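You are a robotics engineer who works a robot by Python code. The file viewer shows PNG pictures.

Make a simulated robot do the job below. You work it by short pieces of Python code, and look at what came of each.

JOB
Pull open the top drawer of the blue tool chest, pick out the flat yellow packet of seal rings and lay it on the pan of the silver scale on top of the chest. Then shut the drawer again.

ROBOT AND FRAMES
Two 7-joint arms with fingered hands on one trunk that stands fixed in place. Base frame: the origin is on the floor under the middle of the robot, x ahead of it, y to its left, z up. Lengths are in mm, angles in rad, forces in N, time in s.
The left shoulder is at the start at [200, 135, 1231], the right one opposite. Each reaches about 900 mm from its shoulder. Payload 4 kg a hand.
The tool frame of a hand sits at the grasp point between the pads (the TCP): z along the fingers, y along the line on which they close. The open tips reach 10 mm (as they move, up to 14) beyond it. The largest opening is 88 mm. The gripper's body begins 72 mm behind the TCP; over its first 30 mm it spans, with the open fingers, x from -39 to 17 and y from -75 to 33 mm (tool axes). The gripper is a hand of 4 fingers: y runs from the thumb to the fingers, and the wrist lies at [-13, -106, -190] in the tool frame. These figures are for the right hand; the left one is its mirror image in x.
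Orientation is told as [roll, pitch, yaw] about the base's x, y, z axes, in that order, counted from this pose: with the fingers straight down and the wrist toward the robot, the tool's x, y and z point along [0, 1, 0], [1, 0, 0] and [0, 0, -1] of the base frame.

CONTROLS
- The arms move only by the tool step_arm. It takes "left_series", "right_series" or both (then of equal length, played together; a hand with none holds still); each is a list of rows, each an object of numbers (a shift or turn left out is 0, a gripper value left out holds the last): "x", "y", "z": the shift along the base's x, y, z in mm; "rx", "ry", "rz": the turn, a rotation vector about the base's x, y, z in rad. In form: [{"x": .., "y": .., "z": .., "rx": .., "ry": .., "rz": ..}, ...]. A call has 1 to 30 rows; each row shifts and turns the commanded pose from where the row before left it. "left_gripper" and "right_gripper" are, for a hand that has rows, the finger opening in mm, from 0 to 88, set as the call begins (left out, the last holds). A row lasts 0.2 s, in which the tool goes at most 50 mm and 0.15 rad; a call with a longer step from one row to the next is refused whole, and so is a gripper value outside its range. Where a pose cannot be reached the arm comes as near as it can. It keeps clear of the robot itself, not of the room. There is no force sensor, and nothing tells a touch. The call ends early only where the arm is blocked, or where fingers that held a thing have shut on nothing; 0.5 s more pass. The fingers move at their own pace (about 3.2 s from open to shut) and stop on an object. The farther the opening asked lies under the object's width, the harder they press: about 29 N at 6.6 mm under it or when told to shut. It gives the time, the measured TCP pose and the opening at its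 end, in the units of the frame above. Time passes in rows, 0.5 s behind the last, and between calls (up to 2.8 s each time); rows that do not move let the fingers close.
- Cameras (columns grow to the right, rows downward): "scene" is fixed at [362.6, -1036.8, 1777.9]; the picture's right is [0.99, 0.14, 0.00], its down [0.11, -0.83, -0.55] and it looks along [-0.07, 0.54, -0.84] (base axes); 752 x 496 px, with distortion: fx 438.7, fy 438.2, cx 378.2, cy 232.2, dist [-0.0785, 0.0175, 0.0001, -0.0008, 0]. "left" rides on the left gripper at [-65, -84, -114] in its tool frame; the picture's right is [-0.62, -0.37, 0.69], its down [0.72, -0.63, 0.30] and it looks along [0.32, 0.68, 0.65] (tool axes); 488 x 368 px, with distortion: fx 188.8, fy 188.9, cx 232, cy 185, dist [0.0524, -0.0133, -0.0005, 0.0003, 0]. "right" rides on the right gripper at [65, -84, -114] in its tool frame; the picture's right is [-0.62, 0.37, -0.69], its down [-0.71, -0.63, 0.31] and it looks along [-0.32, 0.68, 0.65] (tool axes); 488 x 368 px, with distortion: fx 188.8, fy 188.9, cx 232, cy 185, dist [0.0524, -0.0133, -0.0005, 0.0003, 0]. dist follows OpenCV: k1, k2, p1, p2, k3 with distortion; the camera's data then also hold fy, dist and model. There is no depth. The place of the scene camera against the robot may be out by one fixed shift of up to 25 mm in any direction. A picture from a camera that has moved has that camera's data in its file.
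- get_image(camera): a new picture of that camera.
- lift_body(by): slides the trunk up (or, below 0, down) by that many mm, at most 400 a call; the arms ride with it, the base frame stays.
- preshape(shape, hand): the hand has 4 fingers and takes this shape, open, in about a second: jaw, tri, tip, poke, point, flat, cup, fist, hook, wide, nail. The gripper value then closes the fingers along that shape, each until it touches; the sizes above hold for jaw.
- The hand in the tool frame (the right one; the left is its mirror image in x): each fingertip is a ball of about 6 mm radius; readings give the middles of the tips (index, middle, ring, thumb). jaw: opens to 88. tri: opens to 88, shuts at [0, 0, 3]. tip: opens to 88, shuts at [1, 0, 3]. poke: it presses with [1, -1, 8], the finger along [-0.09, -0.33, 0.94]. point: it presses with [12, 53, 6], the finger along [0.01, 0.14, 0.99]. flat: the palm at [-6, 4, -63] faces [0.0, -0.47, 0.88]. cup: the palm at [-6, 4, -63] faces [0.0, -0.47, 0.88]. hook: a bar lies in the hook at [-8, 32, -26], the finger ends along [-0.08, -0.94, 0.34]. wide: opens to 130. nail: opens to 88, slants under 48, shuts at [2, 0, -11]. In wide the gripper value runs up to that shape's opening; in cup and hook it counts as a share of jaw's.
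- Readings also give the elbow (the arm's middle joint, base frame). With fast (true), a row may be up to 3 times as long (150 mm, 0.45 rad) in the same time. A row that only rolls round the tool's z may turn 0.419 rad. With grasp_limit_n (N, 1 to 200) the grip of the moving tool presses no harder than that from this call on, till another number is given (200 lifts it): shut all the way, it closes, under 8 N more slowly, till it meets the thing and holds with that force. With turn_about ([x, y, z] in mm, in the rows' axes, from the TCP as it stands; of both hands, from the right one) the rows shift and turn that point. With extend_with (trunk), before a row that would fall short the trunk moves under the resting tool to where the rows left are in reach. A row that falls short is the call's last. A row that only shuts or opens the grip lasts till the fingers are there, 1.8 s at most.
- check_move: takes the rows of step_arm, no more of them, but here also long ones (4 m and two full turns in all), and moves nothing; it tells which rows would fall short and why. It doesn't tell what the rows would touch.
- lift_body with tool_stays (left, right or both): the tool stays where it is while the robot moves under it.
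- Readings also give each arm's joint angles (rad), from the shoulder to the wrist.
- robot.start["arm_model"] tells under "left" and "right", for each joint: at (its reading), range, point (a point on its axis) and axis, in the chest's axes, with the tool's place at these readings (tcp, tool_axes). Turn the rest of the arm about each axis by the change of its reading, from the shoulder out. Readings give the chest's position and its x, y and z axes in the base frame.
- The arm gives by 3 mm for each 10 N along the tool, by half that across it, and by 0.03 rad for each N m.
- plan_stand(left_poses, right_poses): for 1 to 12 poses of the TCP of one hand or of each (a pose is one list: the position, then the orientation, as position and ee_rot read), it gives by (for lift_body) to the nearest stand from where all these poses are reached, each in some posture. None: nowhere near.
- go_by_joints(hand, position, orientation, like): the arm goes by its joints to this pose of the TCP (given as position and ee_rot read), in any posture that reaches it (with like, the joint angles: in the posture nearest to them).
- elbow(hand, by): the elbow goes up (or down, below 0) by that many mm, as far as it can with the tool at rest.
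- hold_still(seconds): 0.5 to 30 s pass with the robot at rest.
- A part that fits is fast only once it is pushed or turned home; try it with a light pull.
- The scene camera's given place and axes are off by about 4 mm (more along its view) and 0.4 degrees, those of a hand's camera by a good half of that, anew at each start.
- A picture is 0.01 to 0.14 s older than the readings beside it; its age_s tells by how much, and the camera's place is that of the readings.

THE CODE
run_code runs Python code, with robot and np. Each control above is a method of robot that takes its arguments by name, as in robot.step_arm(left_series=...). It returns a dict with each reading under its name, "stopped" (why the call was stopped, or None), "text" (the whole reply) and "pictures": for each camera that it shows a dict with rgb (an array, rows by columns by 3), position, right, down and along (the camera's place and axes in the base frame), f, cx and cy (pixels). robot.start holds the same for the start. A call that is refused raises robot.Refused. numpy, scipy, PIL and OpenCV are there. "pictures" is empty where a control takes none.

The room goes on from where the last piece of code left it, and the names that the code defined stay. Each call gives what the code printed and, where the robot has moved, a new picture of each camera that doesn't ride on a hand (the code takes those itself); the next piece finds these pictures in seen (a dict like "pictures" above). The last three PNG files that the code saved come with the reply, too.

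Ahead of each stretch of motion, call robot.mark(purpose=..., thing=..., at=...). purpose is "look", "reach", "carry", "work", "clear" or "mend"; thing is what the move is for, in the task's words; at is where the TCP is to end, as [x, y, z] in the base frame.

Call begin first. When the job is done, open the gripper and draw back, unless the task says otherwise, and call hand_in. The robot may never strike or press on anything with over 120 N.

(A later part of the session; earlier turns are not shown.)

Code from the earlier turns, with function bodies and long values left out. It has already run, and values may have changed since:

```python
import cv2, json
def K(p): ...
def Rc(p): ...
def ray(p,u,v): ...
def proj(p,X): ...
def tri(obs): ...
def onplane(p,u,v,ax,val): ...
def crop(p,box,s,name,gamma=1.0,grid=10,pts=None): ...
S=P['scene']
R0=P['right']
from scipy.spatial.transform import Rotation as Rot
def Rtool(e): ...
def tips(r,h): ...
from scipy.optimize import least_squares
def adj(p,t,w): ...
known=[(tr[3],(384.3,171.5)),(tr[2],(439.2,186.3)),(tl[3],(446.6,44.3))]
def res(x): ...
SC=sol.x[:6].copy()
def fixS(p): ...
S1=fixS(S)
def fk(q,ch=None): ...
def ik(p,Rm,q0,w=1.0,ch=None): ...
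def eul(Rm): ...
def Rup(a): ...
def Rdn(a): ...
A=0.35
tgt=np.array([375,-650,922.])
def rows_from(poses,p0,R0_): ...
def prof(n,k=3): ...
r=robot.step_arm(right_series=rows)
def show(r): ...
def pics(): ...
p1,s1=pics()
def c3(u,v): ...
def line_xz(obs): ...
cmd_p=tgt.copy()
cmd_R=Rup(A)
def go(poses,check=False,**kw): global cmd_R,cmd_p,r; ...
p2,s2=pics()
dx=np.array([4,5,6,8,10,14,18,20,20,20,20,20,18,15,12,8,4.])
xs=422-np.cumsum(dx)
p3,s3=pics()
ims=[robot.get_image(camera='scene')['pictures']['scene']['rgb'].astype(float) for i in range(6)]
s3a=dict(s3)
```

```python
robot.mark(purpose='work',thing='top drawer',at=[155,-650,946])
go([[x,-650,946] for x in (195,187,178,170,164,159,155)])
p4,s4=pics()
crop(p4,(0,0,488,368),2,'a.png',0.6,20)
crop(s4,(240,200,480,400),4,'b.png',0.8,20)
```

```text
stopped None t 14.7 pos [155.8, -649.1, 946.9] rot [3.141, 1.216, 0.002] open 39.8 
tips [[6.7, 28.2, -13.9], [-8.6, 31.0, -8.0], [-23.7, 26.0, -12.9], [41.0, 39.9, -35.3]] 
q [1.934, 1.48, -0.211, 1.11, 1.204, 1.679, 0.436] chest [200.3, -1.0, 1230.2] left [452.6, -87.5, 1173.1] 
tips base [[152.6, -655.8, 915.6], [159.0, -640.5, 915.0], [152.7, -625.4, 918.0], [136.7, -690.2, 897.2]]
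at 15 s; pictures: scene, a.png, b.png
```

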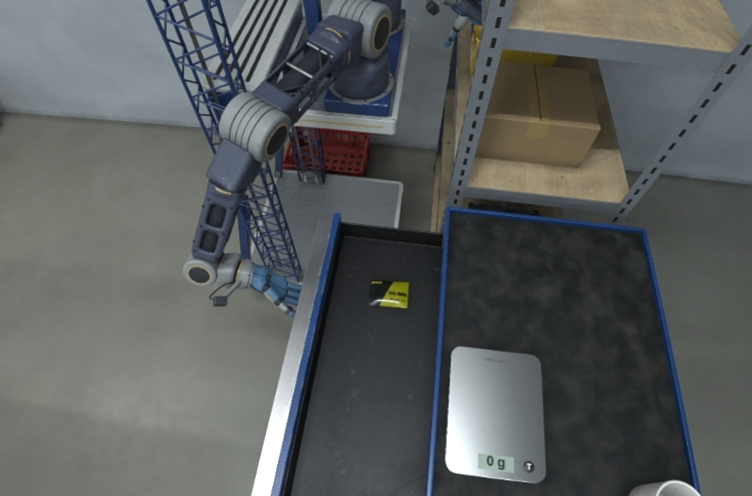

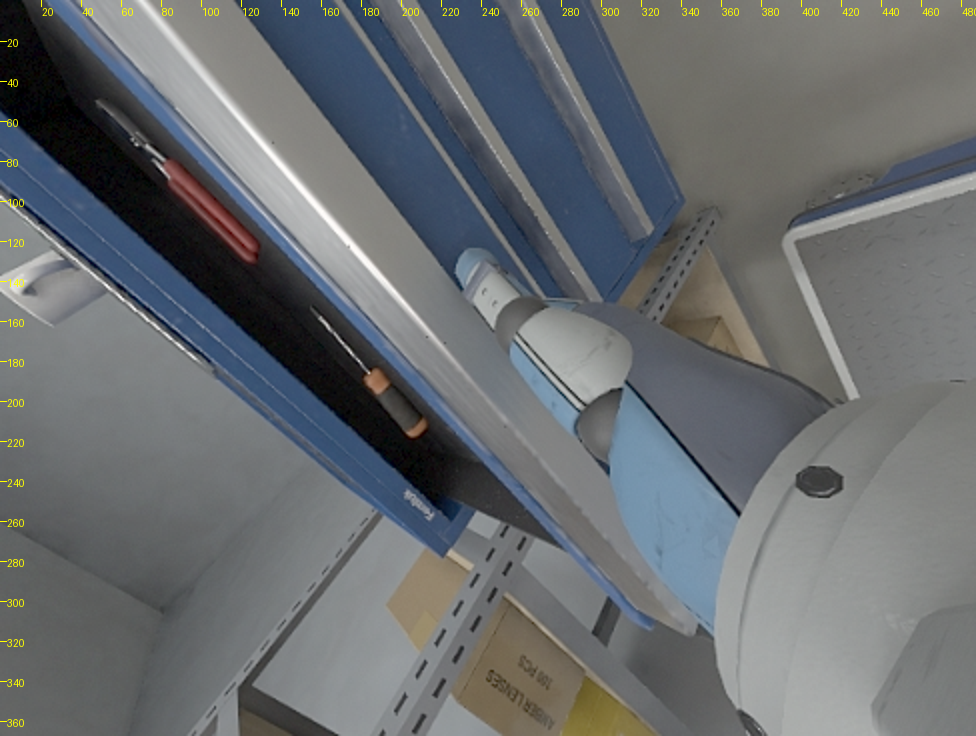

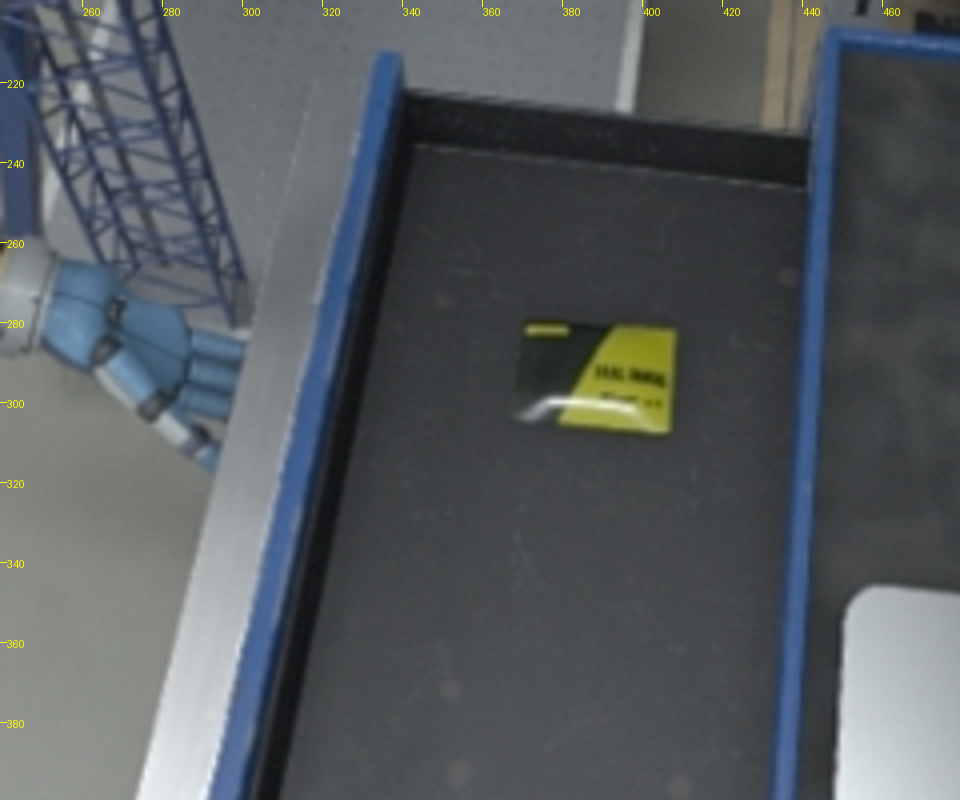

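```python
from scipy.interpolate import CubicSpline, PchipInterpolator
c=np.array([onplane(S1,*q,2,853) for q in [(369.7,279),(408.3,281),(406.5,307.5),(367,304.3)]]);print(c,c.mean(0))
qn=np.array(r['right_joint angles'])
Rg=Rtool([0,0,-np.pi/2+0.06])
qg,e=ik(np.array([335,-588,855.]),Rg,np.array([1.3,1,0,1.6,0,-.5,0]));print('grasp',qg,e)
for yaw in (-1.5,-1.3,-1.1):
  for pos in ([548,-825,980],[540,-810,980],[548,-825,1020]):
    print(yaw,pos,ik(np.array(pos,float),Rtool([0,0,yaw]),np.array([1.1,1.3,0,.6,0,.5,0])))
out=[[157,-650,935],[157,-650,920],[150,-650,915],[135,-650,915],[118,-650,918],[110,-650,935],[110,-650,965],[115,-649,1000]]
pre=np.array([335,-588,965.])
way=np.array([[115,-649,1000],[150,-642,1040],[240,-618,1050],[315,-594,1010],pre])
sp=CubicSpline([0,.15,.5,.82,1],way)
w=Rot.from_matrix(Rg@cmd_R.T).as_rotvec();print(w,np.linalg.norm(w))
n=17
poses=[(np.array(o,float),cmd_R) for o in out]+[(sp(u),Rot.from_rotvec(w*t).as_matrix()@cmd_R) for u,t in zip(np.arange(1,n+1)/n,prof(n))]
q=qn
for pp,RR in poses:
    q,e=ik(pp,RR,q);low=(pp+np.array([[x,y,z] for x in(-39,48) for y in(-44,62) for z in(-109,-3)])@RR.T)[:,2].min()
    print(pp.round(),q.round(2),round(e,1),round(low))
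go(poses,check=True)
go(poses+[(np.array([335,-588,855.]),Rg),(np.array([335,-588,1020.]),Rg),(np.array([545,-820,1020.]),Rtool([0,0,-1.3])),(np.array([545,-820,980.]),Rtool([0,0,-1.3]))],check=True)
```

```text
[[ 281.6 -557.6  853. ]
 [ 372.  -550.9  853. ]
 [ 374.5 -618.2  853. ]
 [ 284.8 -622.1  853. ]] [ 328.225 -587.2    853.   ]
grasp [ 1.215  1.089 -0.035  2.074  0.234 -0.657  0.057] 0.003002246998320831
-1.5 [548, -825, 980] (array([ 0.979,  1.409, -0.309,  0.564, -0.036,  0.611,  0.582]), np.float64(0.005208193994666875))
-1.5 [540, -810, 980] (array([ 0.931,  1.318, -0.36 ,  0.784,  0.028,  0.492,  0.556]), np.float64(0.005875731418349764))
-1.5 [548, -825, 1020] (array([ 0.976,  1.331, -0.3  ,  0.603, -0.037,  0.647,  0.559]), np.float64(0.004558231139212387))
-1.3 [548, -825, 980] (array([ 1.041,  1.369, -0.169,  0.632, -0.003,  0.517,  0.281]), np.float64(0.002613232905322053))
-1.3 [540, -810, 980] (array([ 1.018,  1.282, -0.191,  0.828,  0.029,  0.411,  0.263]), np.float64(0.004479424254675655))
-1.3 [548, -825, 1020] (array([ 1.041,  1.294, -0.162,  0.665, -0.007,  0.558,  0.27 ]), np.float64(0.0024875130953935193))
-1.1 [548, -825, 980] (array([ 1.127,  1.369,  0.016,  0.625,  0.002,  0.504, -0.031]), np.float64(0.0003844003196523385))
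-1.1 [540, -810, 980] (array([ 1.131,  1.278,  0.019,  0.823, -0.001,  0.396, -0.031]), np.float64(0.0035488606940691815))
-1.1 [548, -825, 1020] (array([ 1.127,  1.293,  0.015,  0.659,  0.003,  0.545, -0.03 ]), np.float64(0.0006077394464347208))
[-1.514  1.426  1.059] 2.3338756003483523
[ 157. -650.  935.] [ 1.93  1.51 -0.21  1.08  1.21  1.67  0.44] 0.0 839
[ 157. -650.  920.] [ 1.94  1.55 -0.21  1.03  1.21  1.67  0.45] 0.0 824
[ 150. -650.  915.] [ 1.95  1.57 -0.21  1.    1.21  1.68  0.46] 0.0 819
[ 135. -650.  915.] [ 1.97  1.59 -0.22  0.94  1.2   1.7   0.48] 0.0 819
[ 118. -650.  918.] [ 2.    1.61 -0.23  0.89  1.19  1.74  0.5 ] 0.0 822
[ 110. -650.  935.] [ 2.01  1.57 -0.23  0.92  1.18  1.75  0.5 ] 0.0 839
[ 110. -650.  965.] [ 2.    1.48 -0.24  1.01  1.17  1.76  0.49] 0.0 869
[ 115. -649. 1000.] [ 1.98  1.39 -0.25  1.12  1.17  1.76  0.48] 0.0 904
[ 128. -647. 1019.] [ 1.95  1.31 -0.25  1.21  1.15  1.73  0.43] 0.0 925
[ 142. -644. 1034.] [ 1.9   1.24 -0.27  1.28  1.13  1.68  0.36] 0.0 943
[ 156. -641. 1044.] [ 1.85  1.16 -0.29  1.34  1.09  1.61  0.26] 0.0 961
[ 171. -637. 1051.] [ 1.8   1.09 -0.31  1.41  1.06  1.52  0.16] 0.0 978
[ 186. -633. 1055.] [ 1.74  1.02 -0.32  1.48  1.03  1.42  0.07] 0.0 984
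[ 201. -629. 1056.] [ 1.68  0.96 -0.33  1.55  1.01  1.31 -0.02] 0.0 986
[ 217. -625. 1055.] [ 1.61  0.9  -0.34  1.62  1.    1.19 -0.11] 0.0 987
[ 232. -620. 1052.] [ 1.55  0.84 -0.34  1.7   1.    1.05 -0.2 ] 0.0 988
[ 248. -616. 1048.] [ 1.49  0.79 -0.34  1.78  1.01  0.91 -0.3 ] 0.0 990
[ 263. -611. 1043.] [ 1.43  0.74 -0.32  1.86  1.03  0.75 -0.4 ] 0.0 991
[ 278. -606. 1037.] [ 1.38  0.69 -0.29  1.93  1.07  0.58 -0.51] 0.0 993
[ 292. -602. 1029.] [ 1.36  0.66 -0.22  2.01  1.15  0.4  -0.66] 0.0 993
[ 305. -597. 1020.] [ 1.46  0.64 -0.    2.07  1.29  0.15 -0.9 ] 0.0 994
[ 316. -594. 1009.] [ 1.7   0.68  0.38  2.13  0.97 -0.2  -0.74] 0.0 992
[ 325. -591.  997.] [ 1.7   0.73  0.46  2.18  0.81 -0.41 -0.67] 0.0 990
[ 331. -589.  982.] [ 1.67  0.78  0.47  2.2   0.73 -0.56 -0.65] 0.0 982
[ 335. -588.  965.] [ 1.65  0.84  0.47  2.21  0.67 -0.65 -0.63] 0.0 968
every row is in reach
right fingertips at the last pose, as now bent (base frame): [[343.0, -615.0, 979.0], [328.0, -619.0, 974.0], [312.0, -615.0, 979.0], [378.0, -625.0, 1000.0]]
every row is in reach
right fingertips at the last pose, as now bent (base frame): [[559.0, -845.0, 994.0], [544.0, -852.0, 989.0], [529.0, -851.0, 994.0], [595.0, -847.0, 1015.0]]
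at 15 s; pictures: scene
```

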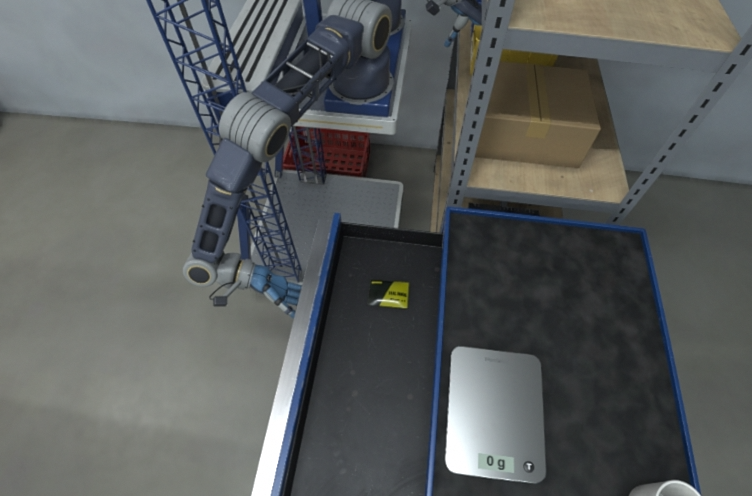

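```python
pre=np.array([334,-587,935.])
out=[[157,-650,935],[157,-650,920],[150,-650,915],[135,-650,915],[118,-650,918],[112,-650,938],[112,-650,968]]
qa,e=ik(np.array(out[-1],float),cmd_R,qn)
qp,e=ik(pre,Rg,np.array([1.35,.9,0,2.1,.4,-.5,0]));print(qp,e)
way=np.array([out[-1],[135,-646,1015],[215,-625,1025],[300,-598,985],pre],float)
sp=CubicSpline([0,.15,.48,.8,1],way)
n=18
poses=[(np.array(o,float),cmd_R) for o in out]+[(sp(u),fk(qa+(qp-qa)*t)[1]) for u,t in zip(np.arange(1,n+1)/n,prof(n))]
poses=[(a,Rot.from_matrix(b).as_matrix()) for a,b in poses];poses[-1]=(pre,Rg)
q=qn
for (pp,RR),ro in zip(poses,rows_from(poses,cmd_p,cmd_R)):
    q,e=ik(pp,RR,q);hp=pp+np.array([[x,y,z] for x in(-39,48) for y,z in((62,-40),(45,-3),(25,-3),(33,-100),(-44,-109))])@RR.T
    print(pp.round(),q.round(2),round(e,1),hp[:,2].min().round(),hp[:,0].max().round(),'cam',(pp+RR@[65,-84,-114]).round(),round(np.linalg.norm([ro['rx'],ro['ry'],ro['rz']]),3))
go(poses,check=True)
```

```text
[ 1.267  0.856  0.02   2.184  0.323 -0.552 -0.08 ] 0.0006532274692273049
[ 157. -650.  935.] [ 1.93  1.51 -0.21  1.08  1.21  1.67  0.44] 0.0 863.0 170.0 cam [  21. -715.  975.] 0.0
[ 157. -650.  920.] [ 1.94  1.55 -0.21  1.03  1.21  1.67  0.45] 0.0 848.0 170.0 cam [  21. -715.  960.] 0.0
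[ 150. -650.  915.] [ 1.95  1.57 -0.21  1.    1.21  1.68  0.46] 0.0 843.0 163.0 cam [  14. -715.  955.] 0.0
[ 135. -650.  915.] [ 1.97  1.59 -0.22  0.94  1.2   1.7   0.48] 0.0 843.0 148.0 cam [  -1. -715.  955.] 0.0
[ 118. -650.  918.] [ 2.    1.61 -0.23  0.89  1.19  1.74  0.5 ] 0.0 846.0 131.0 cam [ -18. -715.  958.] 0.0
[ 112. -650.  938.] [ 2.    1.56 -0.23  0.94  1.18  1.75  0.49] 0.0 866.0 125.0 cam [ -24. -715.  978.] 0.0
[ 112. -650.  968.] [ 1.99  1.47 -0.24  1.03  1.18  1.76  0.49] 0.0 896.0 125.0 cam [ -24. -715. 1008.] 0.0
[ 119. -649.  990.] [ 1.96  1.39 -0.26  1.13  1.16  1.73  0.47] 0.0 918.0 130.0 cam [ -15. -715. 1035.] 0.042
[ 128. -647. 1006.] [ 1.92  1.3  -0.29  1.22  1.14  1.67  0.44] 0.0 936.0 136.0 cam [  -0. -715. 1063.] 0.085
[ 138. -645. 1018.] [ 1.85  1.21 -0.33  1.31  1.1   1.59  0.42] 0.0 951.0 143.0 cam [  20. -716. 1092.] 0.13
[ 150. -643. 1026.] [ 1.78  1.13 -0.38  1.38  1.06  1.51  0.39] 0.0 963.0 152.0 cam [  45. -716. 1115.] 0.134
[ 162. -640. 1030.] [ 1.7   1.07 -0.41  1.44  1.02  1.42  0.36] 0.0 972.0 165.0 cam [  74. -715. 1134.] 0.139
[ 176. -636. 1031.] [ 1.62  1.01 -0.45  1.5   0.98  1.32  0.33] 0.0 979.0 180.0 cam [ 106. -712. 1148.] 0.144
[ 190. -632. 1030.] [ 1.54  0.97 -0.48  1.56  0.93  1.22  0.3 ] 0.0 985.0 196.0 cam [ 140. -707. 1157.] 0.148
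[ 205. -628. 1027.] [ 1.45  0.92 -0.5   1.61  0.9   1.1   0.26] 0.0 986.0 214.0 cam [ 176. -698. 1163.] 0.153
[ 221. -623. 1024.] [ 1.36  0.89 -0.52  1.67  0.86  0.98  0.21] 0.0 985.0 233.0 cam [ 212. -686. 1166.] 0.157
[ 236. -619. 1019.] [ 1.27  0.85 -0.53  1.74  0.83  0.85  0.16] 0.0 984.0 253.0 cam [ 247. -671. 1165.] 0.161
[ 252. -614. 1013.] [ 1.2   0.82 -0.52  1.8   0.82  0.71  0.09] 0.0 982.0 273.0 cam [ 281. -652. 1161.] 0.164
[ 267. -609. 1006.] [ 1.13  0.79 -0.5   1.87  0.81  0.55  0.02] 0.0 980.0 294.0 cam [ 312. -630. 1154.] 0.167
[ 281. -604.  998.] [ 1.1   0.77 -0.45  1.94  0.81  0.37 -0.08] 0.0 978.0 313.0 cam [ 338. -605. 1144.] 0.17
[ 295. -600.  989.] [ 1.13  0.74 -0.32  2.01  0.8   0.16 -0.18] 0.0 974.0 333.0 cam [ 360. -579. 1129.] 0.172
[ 307. -596.  978.] [ 1.23  0.73 -0.13  2.08  0.69 -0.09 -0.21] 0.0 969.0 351.0 cam [ 375. -552. 1112.] 0.174
[ 318. -592.  966.] [ 1.3   0.76  0.01  2.14  0.53 -0.32 -0.19] 0.0 963.0 365.0 cam [ 384. -526. 1090.] 0.174
[ 327. -589.  951.] [ 1.32  0.8   0.06  2.18  0.42 -0.47 -0.17] 0.0 952.0 376.0 cam [ 390. -508. 1069.] 0.117
[ 334. -587.  935.] [ 1.32  0.86  0.09  2.18  0.37 -0.57 -0.16] 0.0 938.0 386.0 cam [ 394. -499. 1049.] 0.058
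every row is in reach
right fingertips at the last pose, as now bent (base frame): [[342.0, -614.0, 950.0], [326.0, -618.0, 944.0], [311.0, -614.0, 949.0], [377.0, -624.0, 971.0]]
at 15 s; pictures: scene
```

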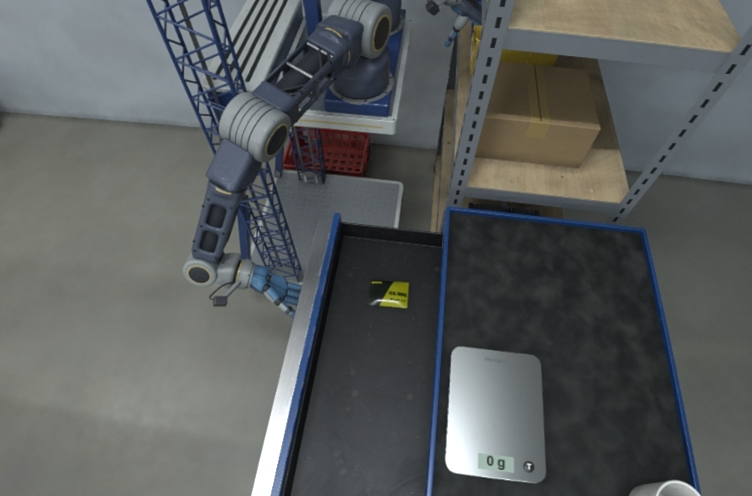

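```python
n=20
w=Rot.from_matrix(Rg@cmd_R.T).as_rotvec()
def blend(t):
    a=Rot.from_matrix(fk(qa+(qp-qa)*t)[1]);b=Rot.from_rotvec(w*t)*Rot.from_matrix(Rup(A))
    return (Rot.from_rotvec((b*a.inv()).as_rotvec()*.5)*a).as_matrix()
poses=[(np.array(o,float),cmd_R) for o in out]+[(sp(u),blend(t)) for u,t in zip(np.arange(1,n+1)/n,prof(n))];poses[-1]=(pre,Rg)
print(max(np.linalg.norm([ro['rx'],ro['ry'],ro['rz']]) for ro in rows_from(poses,cmd_p,cmd_R)))
go(poses,check=True)
robot.mark(purpose='clear',thing='pull of the top drawer',at=poses[9][0].round().tolist())
go(poses[:10])
p5,s5=pics()
uv=proj(p5,c);print(uv)
crop(p5,(0,0,488,368),2,'a.png',0.7,20,uv)
u0,v0=uv.mean(0).astype(int)
crop(p5,(u0-35,v0-35,u0+35,v0+35),14,'b.png',0.6,5,uv)
```

```text
0.13952900838334814
every row is in reach
right fingertips at the last pose, as now bent (base frame): [[342.0, -614.0, 949.0], [327.0, -618.0, 943.0], [311.0, -614.0, 948.0], [377.0, -624.0, 970.0]]
stopped None t 17.2 pos [133.8, -645.1, 1016.3] rot [2.62, 1.4, -0.418] open 40.1 
tips [[6.8, 27.1, -13.9], [-8.6, 31.0, -8.0], [-23.7, 26.0, -12.9], [41.0, 39.9, -35.3]] 
q [1.878, 1.246, -0.325, 1.257, 1.112, 1.642, 0.356] chest [200.1, -0.9, 1229.9] left [452.4, -87.5, 1173.1] 
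tips base [[125.0, -655.2, 988.1], [129.9, -639.6, 983.8], [122.9, -624.8, 986.8], [109.3, -692.3, 975.3]]
[[241.628 194.635]
 [215.973 200.409]
 [199.287 178.238]
 [223.943 169.312]]
at 17 s; pictures: scene, a.png, b.png
```

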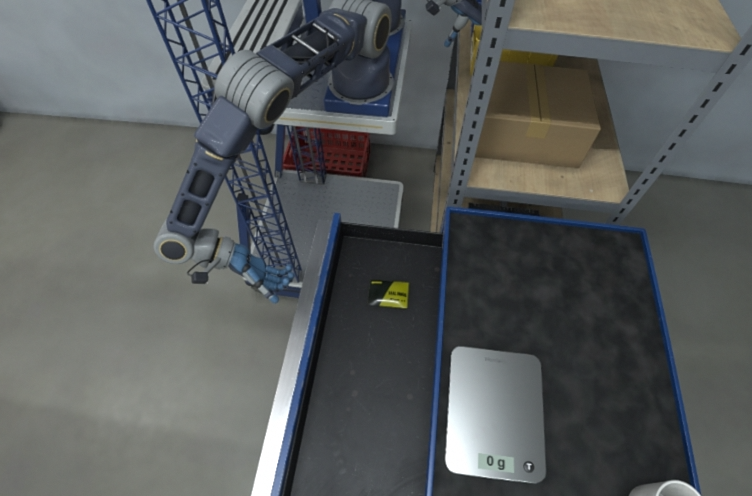

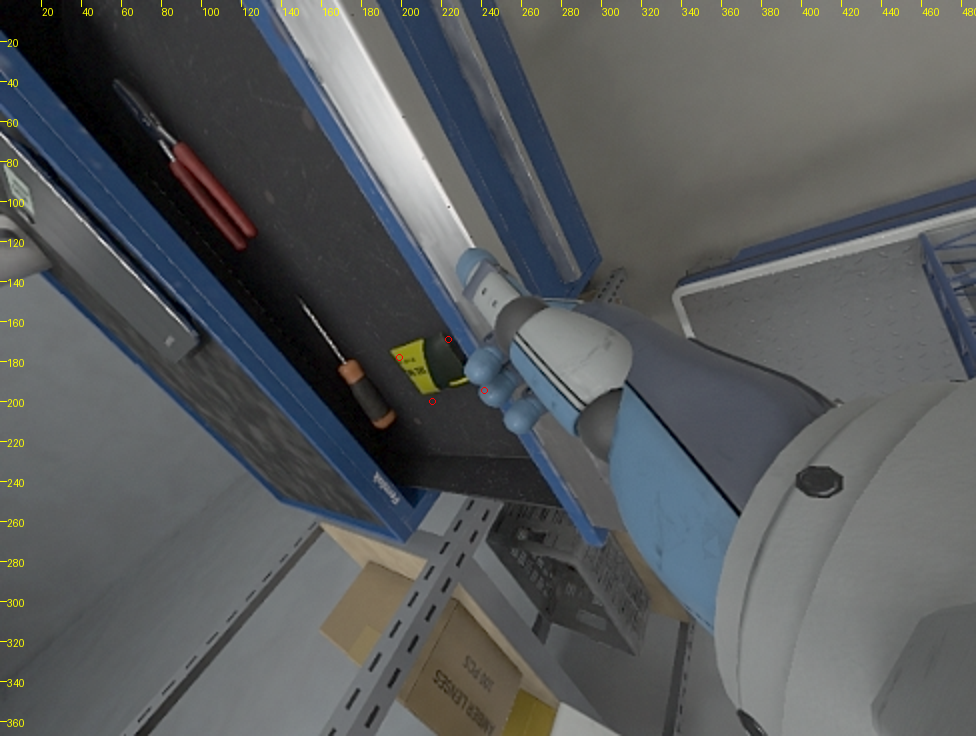

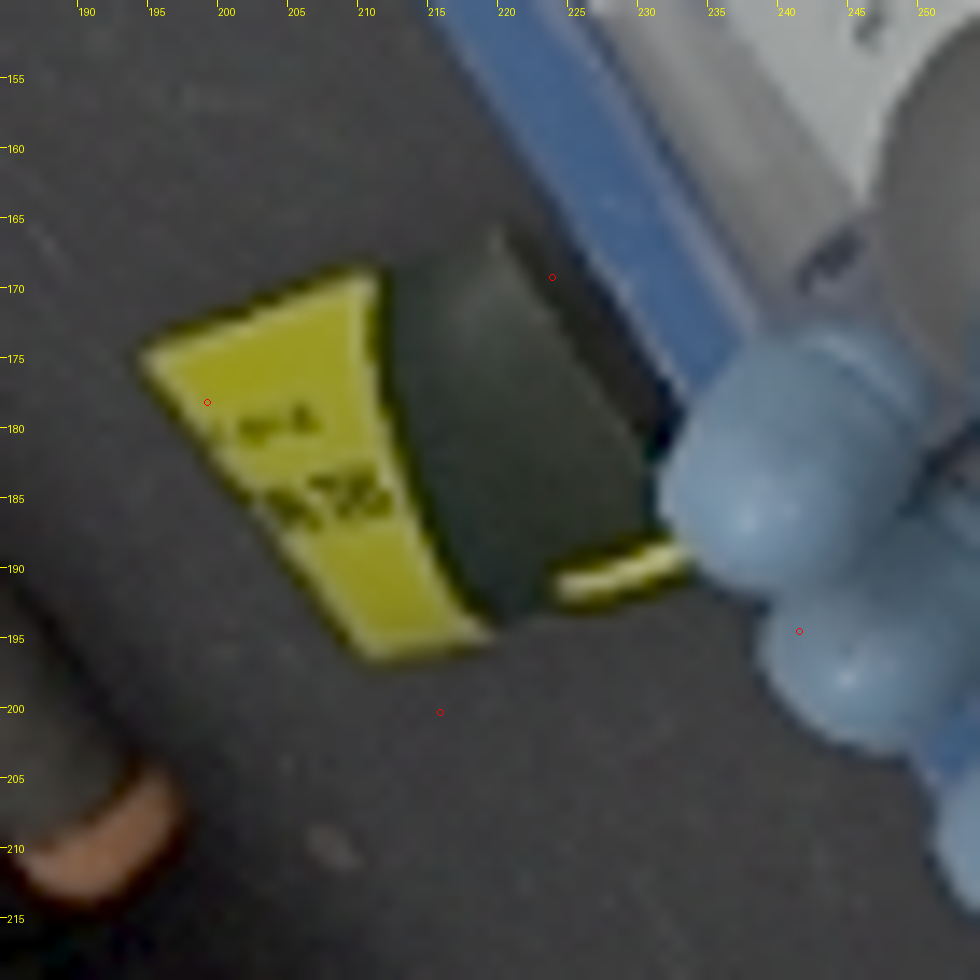

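```python
print(tri([(p5,210.3,197),(S1,408.3,281)]),tri([(p5,194,174.5),(S1,406.5,307.5)]),tri([(p5,220.3,165.7),(S1,367,304.3)]))
print('spot',tri([(p5,208,209.5),(S1,436.5,268)]))
rest=[(a+np.array([0,-6,0])*(i+1)/17,b) for i,(a,b) in enumerate(poses[10:])]
robot.mark(purpose='reach',thing='yellow packet of seal rings',at=rest[-1][0].round().tolist())
go(rest)
p6,s6=pics()
r=robot.preshape(shape='jaw',hand='right');show(r)
p7,s7=pics()
crop(p6,(100,100,350,350),4,'a.png',0.7,10)
crop(p7,(100,100,350,350),4,'b.png',0.7,10)
```

```text
(array([ 372.5, -562.2,  862.3]), [5.8, 5.8]) (array([ 374.2, -627.8,  861.1]), [5.6, 5.6]) (array([ 285.1, -628.5,  857.3]), [4.2, 4.2])
spot (array([ 436.3, -514.9,  851.8]), [6.9, 6.9])
stopped None t 21.1 pos [334.7, -592.8, 936.5] rot [0.002, -0.006, -1.511] open 40.1 
tips [[6.8, 27.1, -13.9], [-8.6, 31.0, -8.0], [-23.7, 26.0, -12.9], [41.0, 39.9, -35.3]] 
q [1.653, 0.925, 0.461, 2.173, 0.607, -0.695, -0.6] chest [200.4, -0.7, 1229.9] left [452.7, -87.3, 1173.1] 
tips base [[343.1, -619.4, 950.6], [327.9, -624.2, 944.7], [312.6, -620.1, 949.5], [377.9, -630.0, 972.1]]
stopped None t 22.1 pos [334.7, -592.6, 936.4] rot [0.002, -0.004, -1.511] open 83.0 
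tips [[4.4, 48.1, 2.8], [-8.9, 49.1, 2.7], [-23.7, 48.6, 1.0], [7.4, -46.4, 3.3]] 
q [1.655, 0.925, 0.461, 2.173, 0.607, -0.693, -0.6] chest [200.5, -0.7, 1229.9] left [452.8, -87.3, 1173.1] 
tips base [[342.0, -640.4, 933.8], [328.8, -642.2, 933.9], [313.9, -642.5, 935.5], [339.3, -545.9, 932.9]]
at 22 s; pictures: scene, a.png, b.png
```

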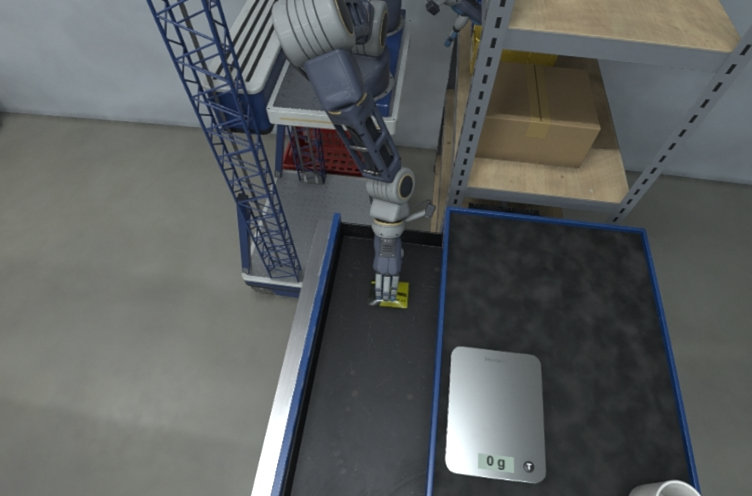

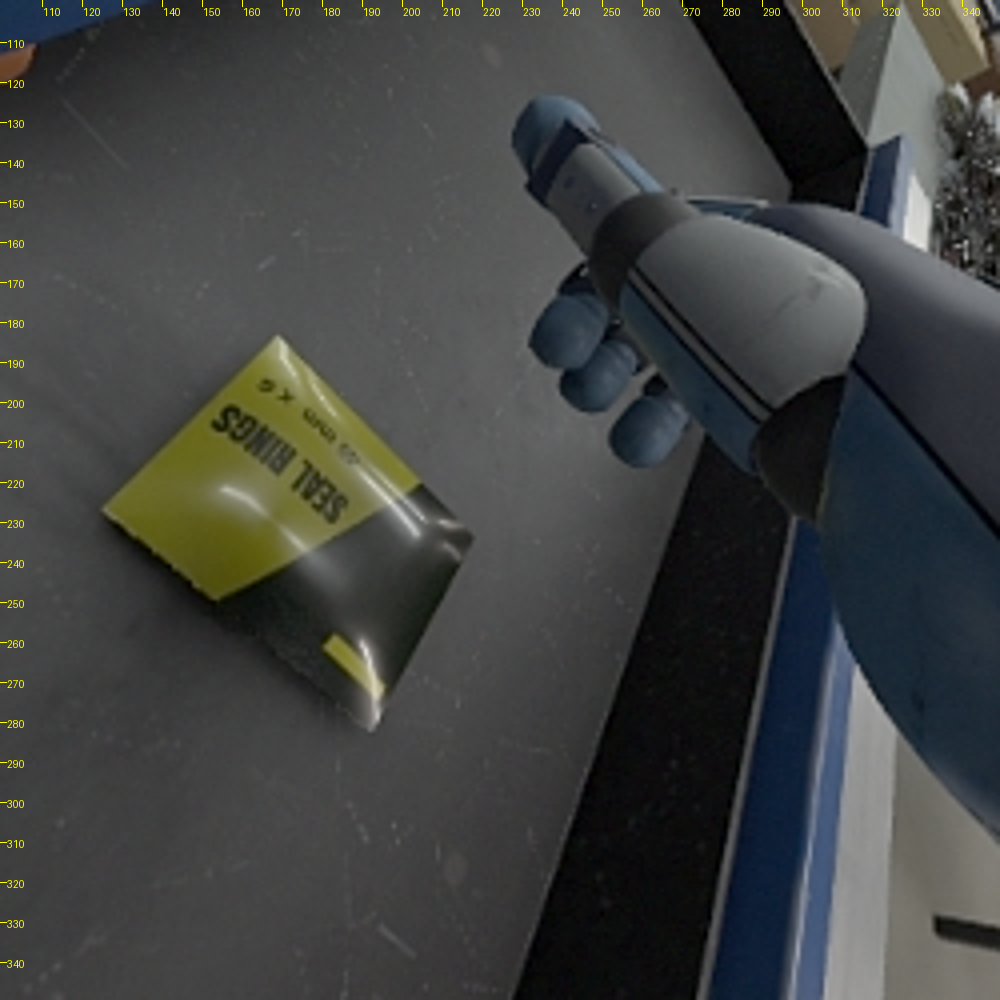

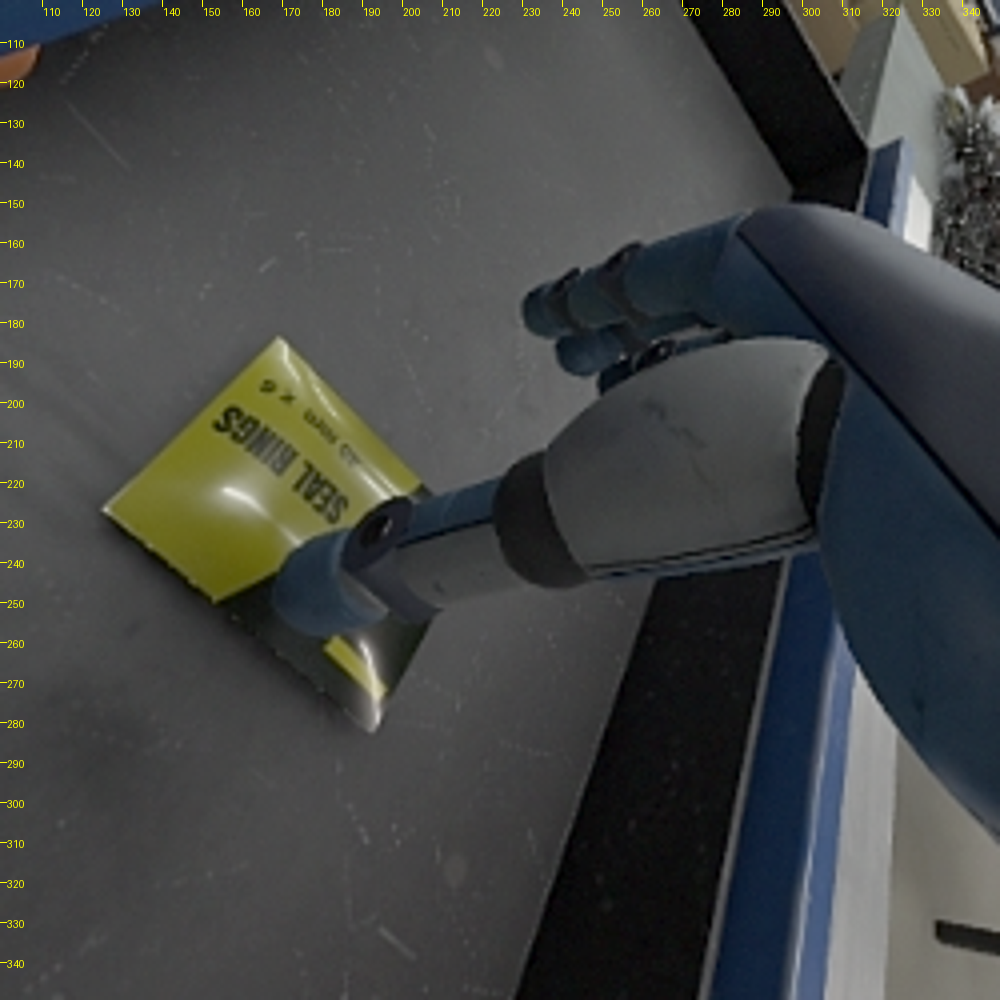

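```python
def c4(u,v): return (100+u/4-.375,100+v/4-.375)
views={'S':S,'R0':R0,'p1':p1,'p4':p4,'p5':p5,'p6':p6}
for k in ('p5','p6'): print({a:b for a,b in views[k].items() if a in('position','right','down','along','age_s')})
obs={
'T':{'S':(528,465.5),'R0':(306.5,263.5)},
'0':{'S':(489.5,460),'R0':(304,284)},
'd1':{'S':(477.5,452.5),'R0':(301.2,289)},
'd2':{'S':(513.5,456.5),'R0':(303.7,269)},
'pull':{'S':(428.5,231.7),'R0':(133,210),'p1':c3(918,958)},
'FL':{'S':(446.3,206.3),'R0':(135.5,169.5),'p1':c3(863,1061),'p5':(202,271.5),'p4':(222.5,278.5)},
'BL':{'S':(646,228),'R0':(234.5,90)},
'k1':{'S':(408.3,281),'p5':(210.3,197),'p6':c4(101,511)},
'k2':{'S':(406.5,307.5),'p5':(194,174.5),'p6':c4(279,335)},
'k3':{'S':(367,304.3),'p5':(220.3,165.7),'p6':c4(475,537)},
'k4':{'S':(369.7,279),'p6':c4(374,733)},
'y1':{'S':(393,280),'p5':(220,195),'p6':c4(215,602)},
'y2':{'S':(378.5,305.3),'p5':(211.5,168.3),'p6':c4(423,484)},
}
for k,o in obs.items(): print(k,tri([(S1 if v=='S' else views[v],*uv) for v,uv in o.items()]))
for k in('k1','k2','k3','y1','y2'): print(k,tri([(views[v],*obs[k][v]) for v in('p5','p6')]),tri([(S1,*obs[k]['S']),(p6,*obs[k]['p6'])]))
def adjH(p,h):
    R=Rc(p); return adj(p,R.T@h[:3],R.T@h[3:])
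names=list(obs)
X0=np.array([tri([(S1 if v=='S' else views[v],*uv) for v,uv in obs[k].items()])[0] for k in names])
known2=known+[(np.array([372.4,-656.4,889]),(404.5,315.5)),(np.array([377.8,-641.3,888]),(407.7,309)),(np.array([371.4,-626.3,891]),(405.7,301.8)),(np.array([355.3,-691,872.8]),(394.7,332.5))]
def res2(x):
    V={k:(adj(p,x[:3],x[3:6]) if k=='S' else adjH(p,x[6:12])) for k,p in views.items()};X=x[12:].reshape(-1,3);o=[]
    for k,uv in known2: o+=list((proj(V['S'],k)[0]-uv)/0.8)
    for Xi,k in zip(X,names):
        for v,uv in obs[k].items(): o+=list((proj(V[v],Xi)[0]-uv)/.6)
    o+=[(X[5,2]-X[6,2])/1]+list((X[:3,2]-X[3,2])/1)
    o+=list(x[:3]/12)+list(x[3:6]/.005)+list(x[6:9]/2)+list(x[9:12]/.004)
    return np.array(o)
sol=least_squares(res2,np.r_[SC,np.zeros(6),X0.ravel()],x_scale='jac',loss='soft_l1')
print(sol.x[:12],sol.cost)
for k,X in zip(names,sol.x[12:].reshape(-1,3)): print(k,X.round(1))
print(sol.fun.round(1))
crop(p6,(0,0,488,368),3,'a.png',0.6,20)
```

```text
{'position': array([  14.4, -716.4, 1085.4]), 'right': array([-0.683,  0.515, -0.518]), 'down': array([0.133, 0.785, 0.605]), 'along': array([ 0.718,  0.344, -0.605]), 'age_s': 0.096}
{'position': array([ 392.6, -505.1, 1050.2]), 'right': array([-0.598, -0.402,  0.693]), 'down': array([-0.75 ,  0.585, -0.308]), 'along': array([-0.282, -0.704, -0.652]), 'age_s': 0.123}
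T (array([ 602.1, -927.8,  978.7]), [1.1, 1.1])
0 (array([ 538.8, -926.5,  978. ]), [1.3, 1.3])
d1 (array([ 519.3, -916.9,  977.1]), [1.7, 1.7])
d2 (array([ 578. , -916.7,  978.3]), [0.7, 0.7])
pull (array([ 407.4, -457. ,  923.8]), [3.1, 2.9, 2.3])
FL (array([ 443.5, -411.9,  965.1]), [6.1, 2.5, 0.8, 4.1, 2.3])
BL (array([ 892.9, -412.5,  971.1]), [1.8, 1.8])
k1 (array([ 372.6, -563.1,  863.1]), [6.3, 5.4, 1.4])
k2 (array([ 374.8, -628.2,  861.4]), [5.8, 5.4, 1.2])
k3 (array([ 285.6, -630.4,  859.3]), [5.2, 4.0, 3.0])
k4 (array([ 285.2, -566.4,  867.3]), [2.6, 2.6])
y1 (array([ 338. , -564.5,  861.6]), [6.5, 4.8, 2.8])
y2 (array([ 311.6, -630. ,  859.8]), [5.5, 4.5, 2.1])
k1 (array([ 373.3, -566.4,  859. ]), [0.8, 0.8]) (array([ 373.1, -561.2,  872.7]), [1.2, 1.2])
k2 (array([ 375.6, -632.1,  857.5]), [0.4, 0.4]) (array([ 375.4, -624.8,  867.9]), [1.0, 1.0])
k3 (array([ 284.9, -633.7,  856.6]), [1.4, 1.4]) (array([ 288. , -628.6,  865.6]), [2.3, 2.3])
y1 (array([ 338.7, -567.8,  857.8]), [0.1, 0.1]) (array([ 339.5, -563. ,  870.7]), [2.9, 2.9])
y2 (array([ 311.2, -633.6,  856.8]), [0.4, 0.4]) (array([ 313.5, -627.4,  866.1]), [1.8, 1.8])
[ 1.057 11.59   4.411 -0.003  0.001 -0.006 -0.814  2.595  0.166 -0.003
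  0.001  0.003] 20.282483431855677
T [ 603.  -935.4  973.9]
0 [ 538.6 -933.8  973.7]
d1 [ 518.6 -924.   973.4]
d2 [ 578.7 -924.   973.7]
pull [ 405.4 -460.   925.9]
FL [ 441.  -414.   968.2]
BL [ 900.1 -414.1  968.1]
k1 [ 371.9 -562.1  863.1]
k2 [ 374.  -627.5  860. ]
k3 [ 285.2 -630.1  858.8]
k4 [ 282.8 -566.9  860.4]
y1 [ 338.2 -564.2  861.3]
y2 [ 311.  -629.5  859.1]
[ 0.5 -1.3 -1.4 -1.8 -0.  -1.4  0.5 -1.   0.4 -0.4  0.2 -0.3  0.4 -1.3
 -0.2  0.1 -0.2 -0.3 -0.   0.   0.  -0.1  0.3 -0.2  0.3  0.5 -0.3  0.2
 -0.1 -0.7 -0.8  0.1 -1.1 -0.1 -1.1 -0.1  0.3  0.8 -1.   0.2 -0.4 -0.3
  1.2  0.7 -1.1  0.5 -0.4  0.7  0.6 -3.2 -0.4  0.5  1.4  1.5 -0.  -0.4
 -0.5  0.4  2.   0.9  0.  -0.6  0.2  0.2 -0.3 -0.1  0.   0.3  0.4  0.4
  0.1  0.2  1.   1.3  0.4  0.7  0.2  0.1 -0.1  0.3  0.8  0.5  0.1 -0.4
  0.1  0.2 -0.  -0.3  0.1  1.   0.4 -0.5  0.2 -1.1 -0.4  1.3  0.1 -0.8
  0.2  0.7]
at 22 s; pictures: a.png
```

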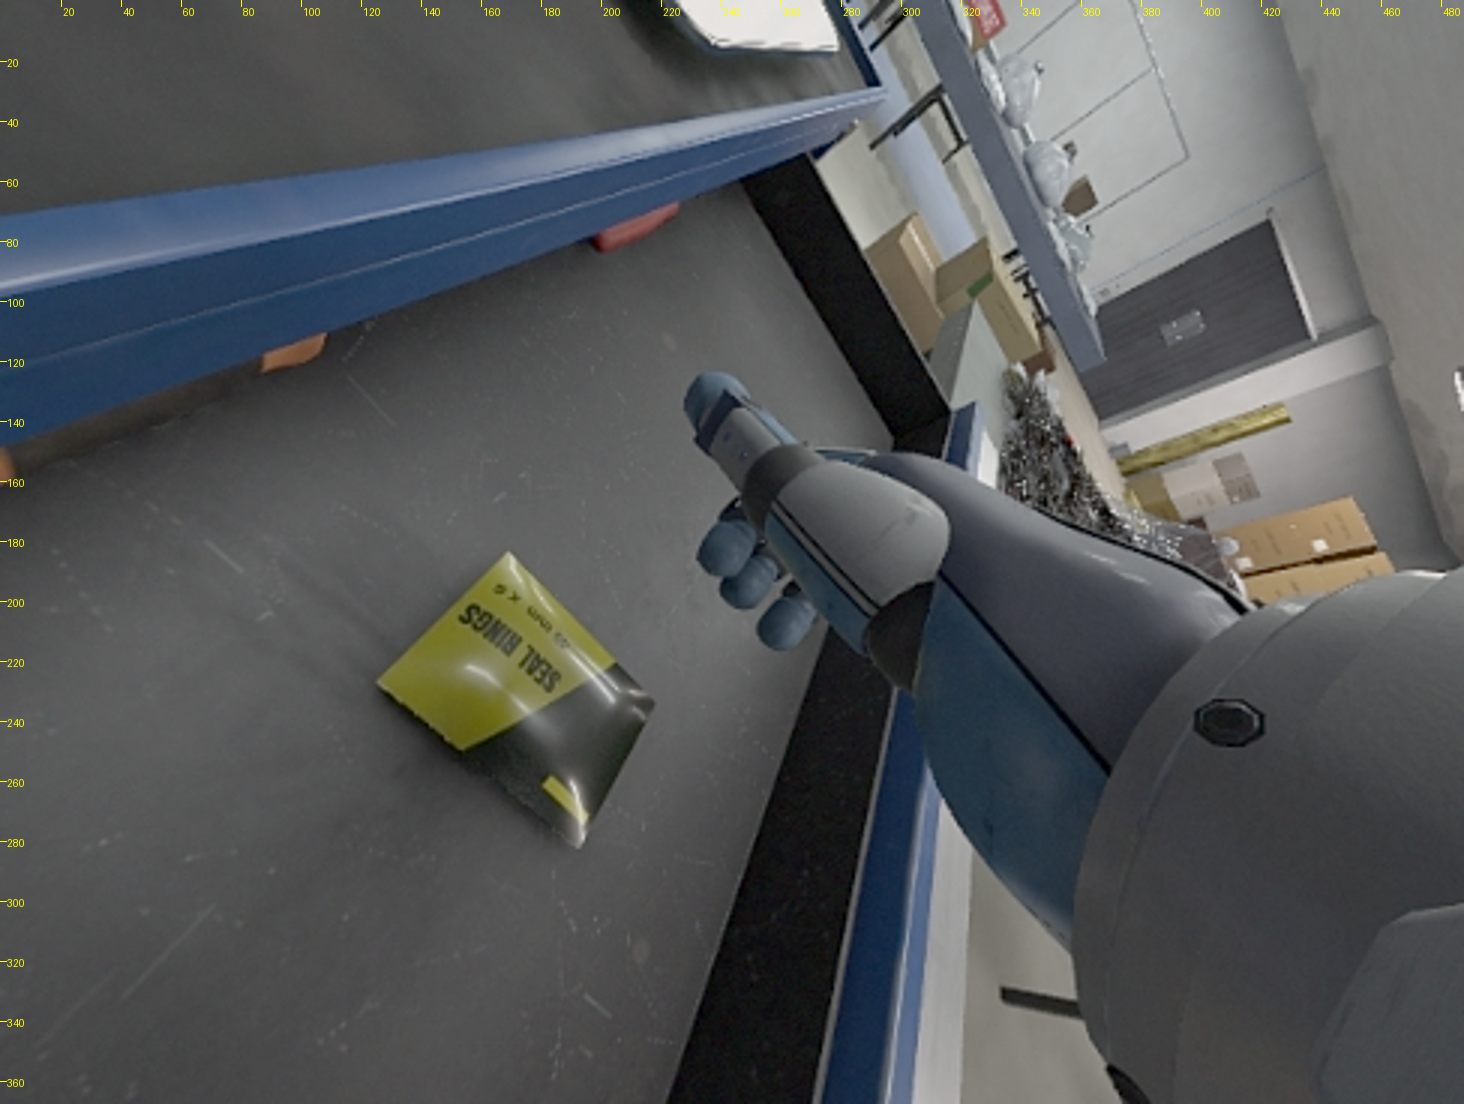

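```python
SC=sol.x[:6].copy();HC=sol.x[6:12].copy()
Rg=Rtool([0,0,-np.pi/2+0.04])
robot.mark(purpose='reach',thing='yellow packet of seal rings',at=[331,-597,863])
go([([333,-595,922],Rg),([332,-597,903],Rg),([331,-597,888],Rg),([331,-597,882],Rg)],right_gripper=88)
p8,s8=pics()
a6=adjH(p6,HC);a8=adjH(p8,HC)
X=sol.x[12:].reshape(-1,3)[7:]
crop(p8,(100,80,350,330),4,'a.png',0.7,10,proj(a8,X))
def ortho(p,z,xr,yr,st=.5):
    xs,ys=np.meshgrid(np.arange(*xr,st),np.arange(*yr,st));uv=proj(p,np.c_[xs.ravel(),ys.ravel(),np.full(xs.size,z)]).astype(np.float32)
    return cv2.remap(p['rgb'].astype(np.float32).mean(2),uv[:,0].reshape(xs.shape),uv[:,1].reshape(xs.shape),cv2.INTER_CUBIC)
def hp(a): return cv2.GaussianBlur(a,(0,0),1.5)-cv2.GaussianBlur(a,(0,0),8)
for xr,yr in [((395,440),(-620,-540)),((380,440),(-720,-645)),((300,400),(-545,-490)),((345,368),(-615,-595))]:
    sc=[]
    for z in np.arange(840,878,1.):
        a=hp(ortho(a6,z,xr,yr));b=hp(ortho(a8,z,xr,yr));sc.append((round(float(np.corrcoef(a.ravel(),b.ravel())[0,1]),2),z))
    print(xr,yr,sorted(sc)[::-1][:4])
```

```text
stopped None t 23.3 pos [330.7, -596.4, 883.2] rot [0.0, -0.003, -1.527] open 82.1 
tips [[4.4, 48.1, 2.8], [-8.9, 50.0, 2.8], [-23.9, 50.4, -0.1], [0.3, -49.6, 1.6]] 
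q [1.663, 1.086, 0.45, 2.1, 0.536, -0.771, -0.581] chest [200.4, -0.7, 1229.5] left [452.8, -87.3, 1173.0] 
tips base [[337.2, -644.3, 880.5], [324.0, -646.7, 880.6], [309.0, -647.8, 883.5], [328.8, -546.8, 881.5]]
(395, 440) (-620, -540) [(0.89, np.float64(844.0)), (0.89, np.float64(843.0)), (0.89, np.float64(842.0)), (0.88, np.float64(845.0))]
(380, 440) (-720, -645) [(0.57, np.float64(843.0)), (0.56, np.float64(844.0)), (0.56, np.float64(842.0)), (0.55, np.float64(841.0))]
(300, 400) (-545, -490) [(-0.0, np.float64(847.0)), (-0.0, np.float64(846.0)), (-0.0, np.float64(845.0)), (-0.0, np.float64(844.0))]
(345, 368) (-615, -595) [(0.84, np.float64(858.0)), (0.83, np.float64(857.0)), (0.82, np.float64(859.0)), (0.82, np.float64(853.0))]
at 24 s; pictures: scene, a.png
```

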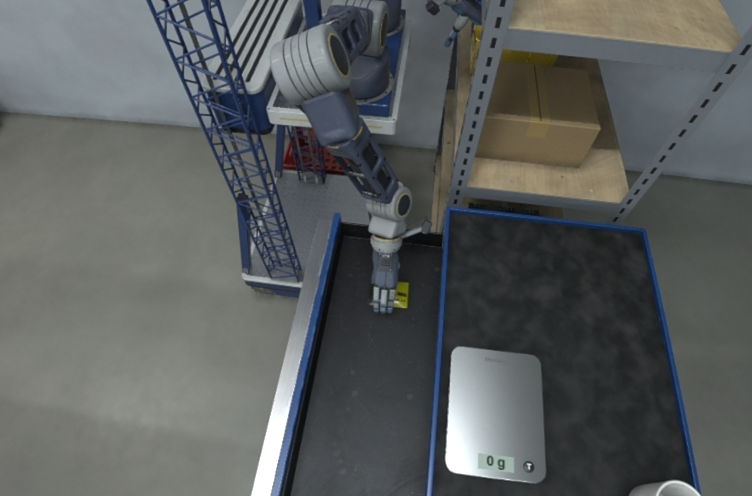

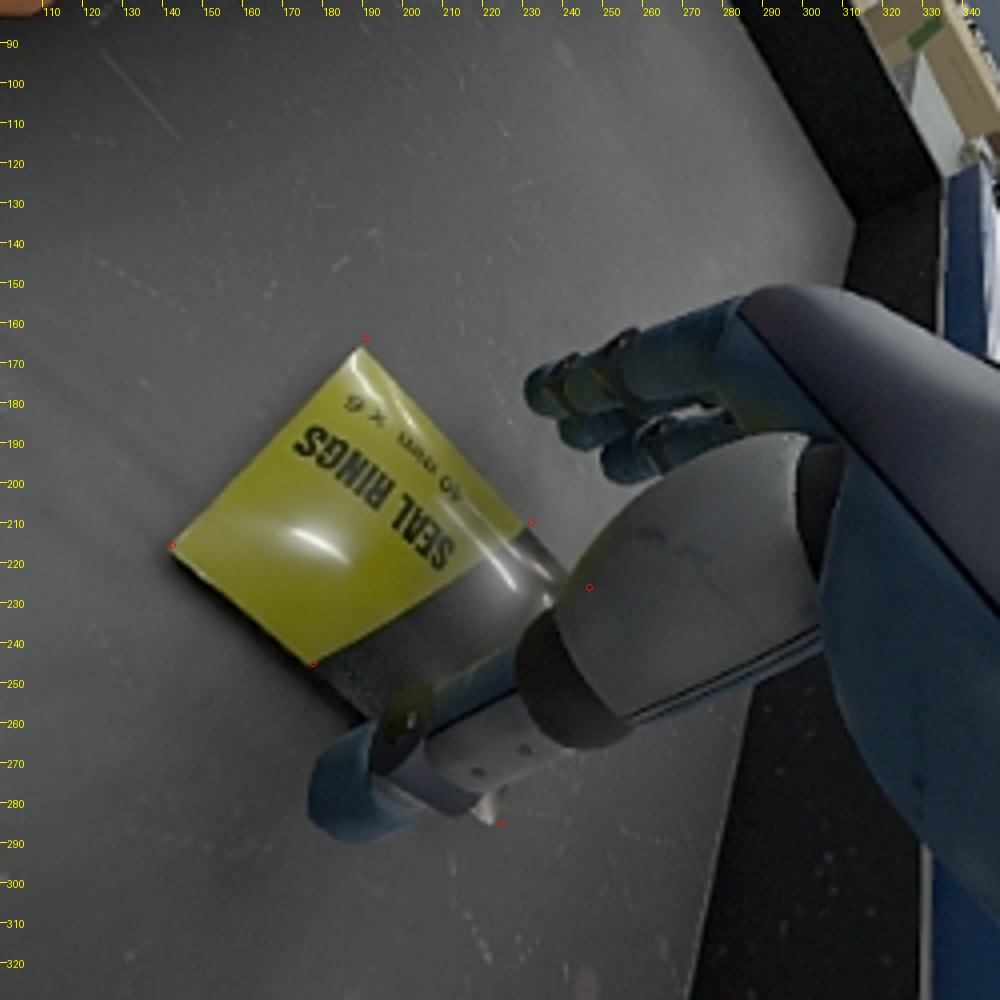

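```python
def c8(u,v): return (100+u/4-.375,80+v/4-.375)
g6=p6['rgb'].astype(np.float32).mean(2)
ims=[robot.get_image(camera='right') for i in range(4)]
for i in ims: print(i['right_position'],i['right_ee_rot'],i['right_opening'])
p8b=ims[-1]['pictures']['right'];p8b['rgb']=np.mean([i['pictures']['right']['rgb'].astype(float) for i in ims],0).astype(np.uint8)
a8=adjH(p8b,HC)
def match(uv6,z,half=11):
    X=onplane(a6,*uv6,2,z)
    a=hp(ortho(a6,z,(X[0]-half-8,X[0]+half+8),(X[1]-half-8,X[1]+half+8)));b=hp(ortho(a8,z,(X[0]-half-8,X[0]+half+8),(X[1]-half-8,X[1]+half+8)))
    m=cv2.matchTemplate(b,a[16:-16,16:-16],cv2.TM_CCOEFF_NORMED);_,mx,_,(i,j)=cv2.minMaxLoc(m)
    di=dj=0
    if 0<i<m.shape[1]-1 and 0<j<m.shape[0]-1:
        di=.5*(m[j,i-1]-m[j,i+1])/(m[j,i-1]-2*m[j,i]+m[j,i+1]);dj=.5*(m[j-1,i]-m[j+1,i])/(m[j-1,i]-2*m[j,i]+m[j+1,i])
    uv8=proj(a8,X+[(i+di-16)*.5,(j+dj-16)*.5,0])[0]
    return tuple(proj(a6,X)[0]),tuple(uv8),round(mx,2)
M={}
for n,uv,z in [('f1',c4(266,264),848),('f2',c4(205,293),848),('f3',c4(395,938),848),('f4',c4(456,868),848),('f5',c3(222,555),848),('f6',c4(412,332),848),('f7',c3(265,615),848),('f8',c3(375,405),848)]+[(k,obs[k]['p6'],857) for k in('k1','k2','y1','y2')]+[('S',c4(230,422),862),('SE',c4(325,495),862),('RI',c4(275,455),862),('x6',c4(272,388),860)]:
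    a,b,mx=match(uv,z);M[n]=(a,b,mx);print(n,mx,tri([(a6,*a),(a8,*b)]))
```

```text
Traceback (most recent call last):
  File "code21", line 5, in <module>
    for i in ims: print(i['right_position'],i['right_ee_rot'],i['right_opening'])
                        ~^^^^^^^^^^^^^^^^^^
KeyError: 'right_position'
at 26 s; pictures: none, as the robot has not moved
```

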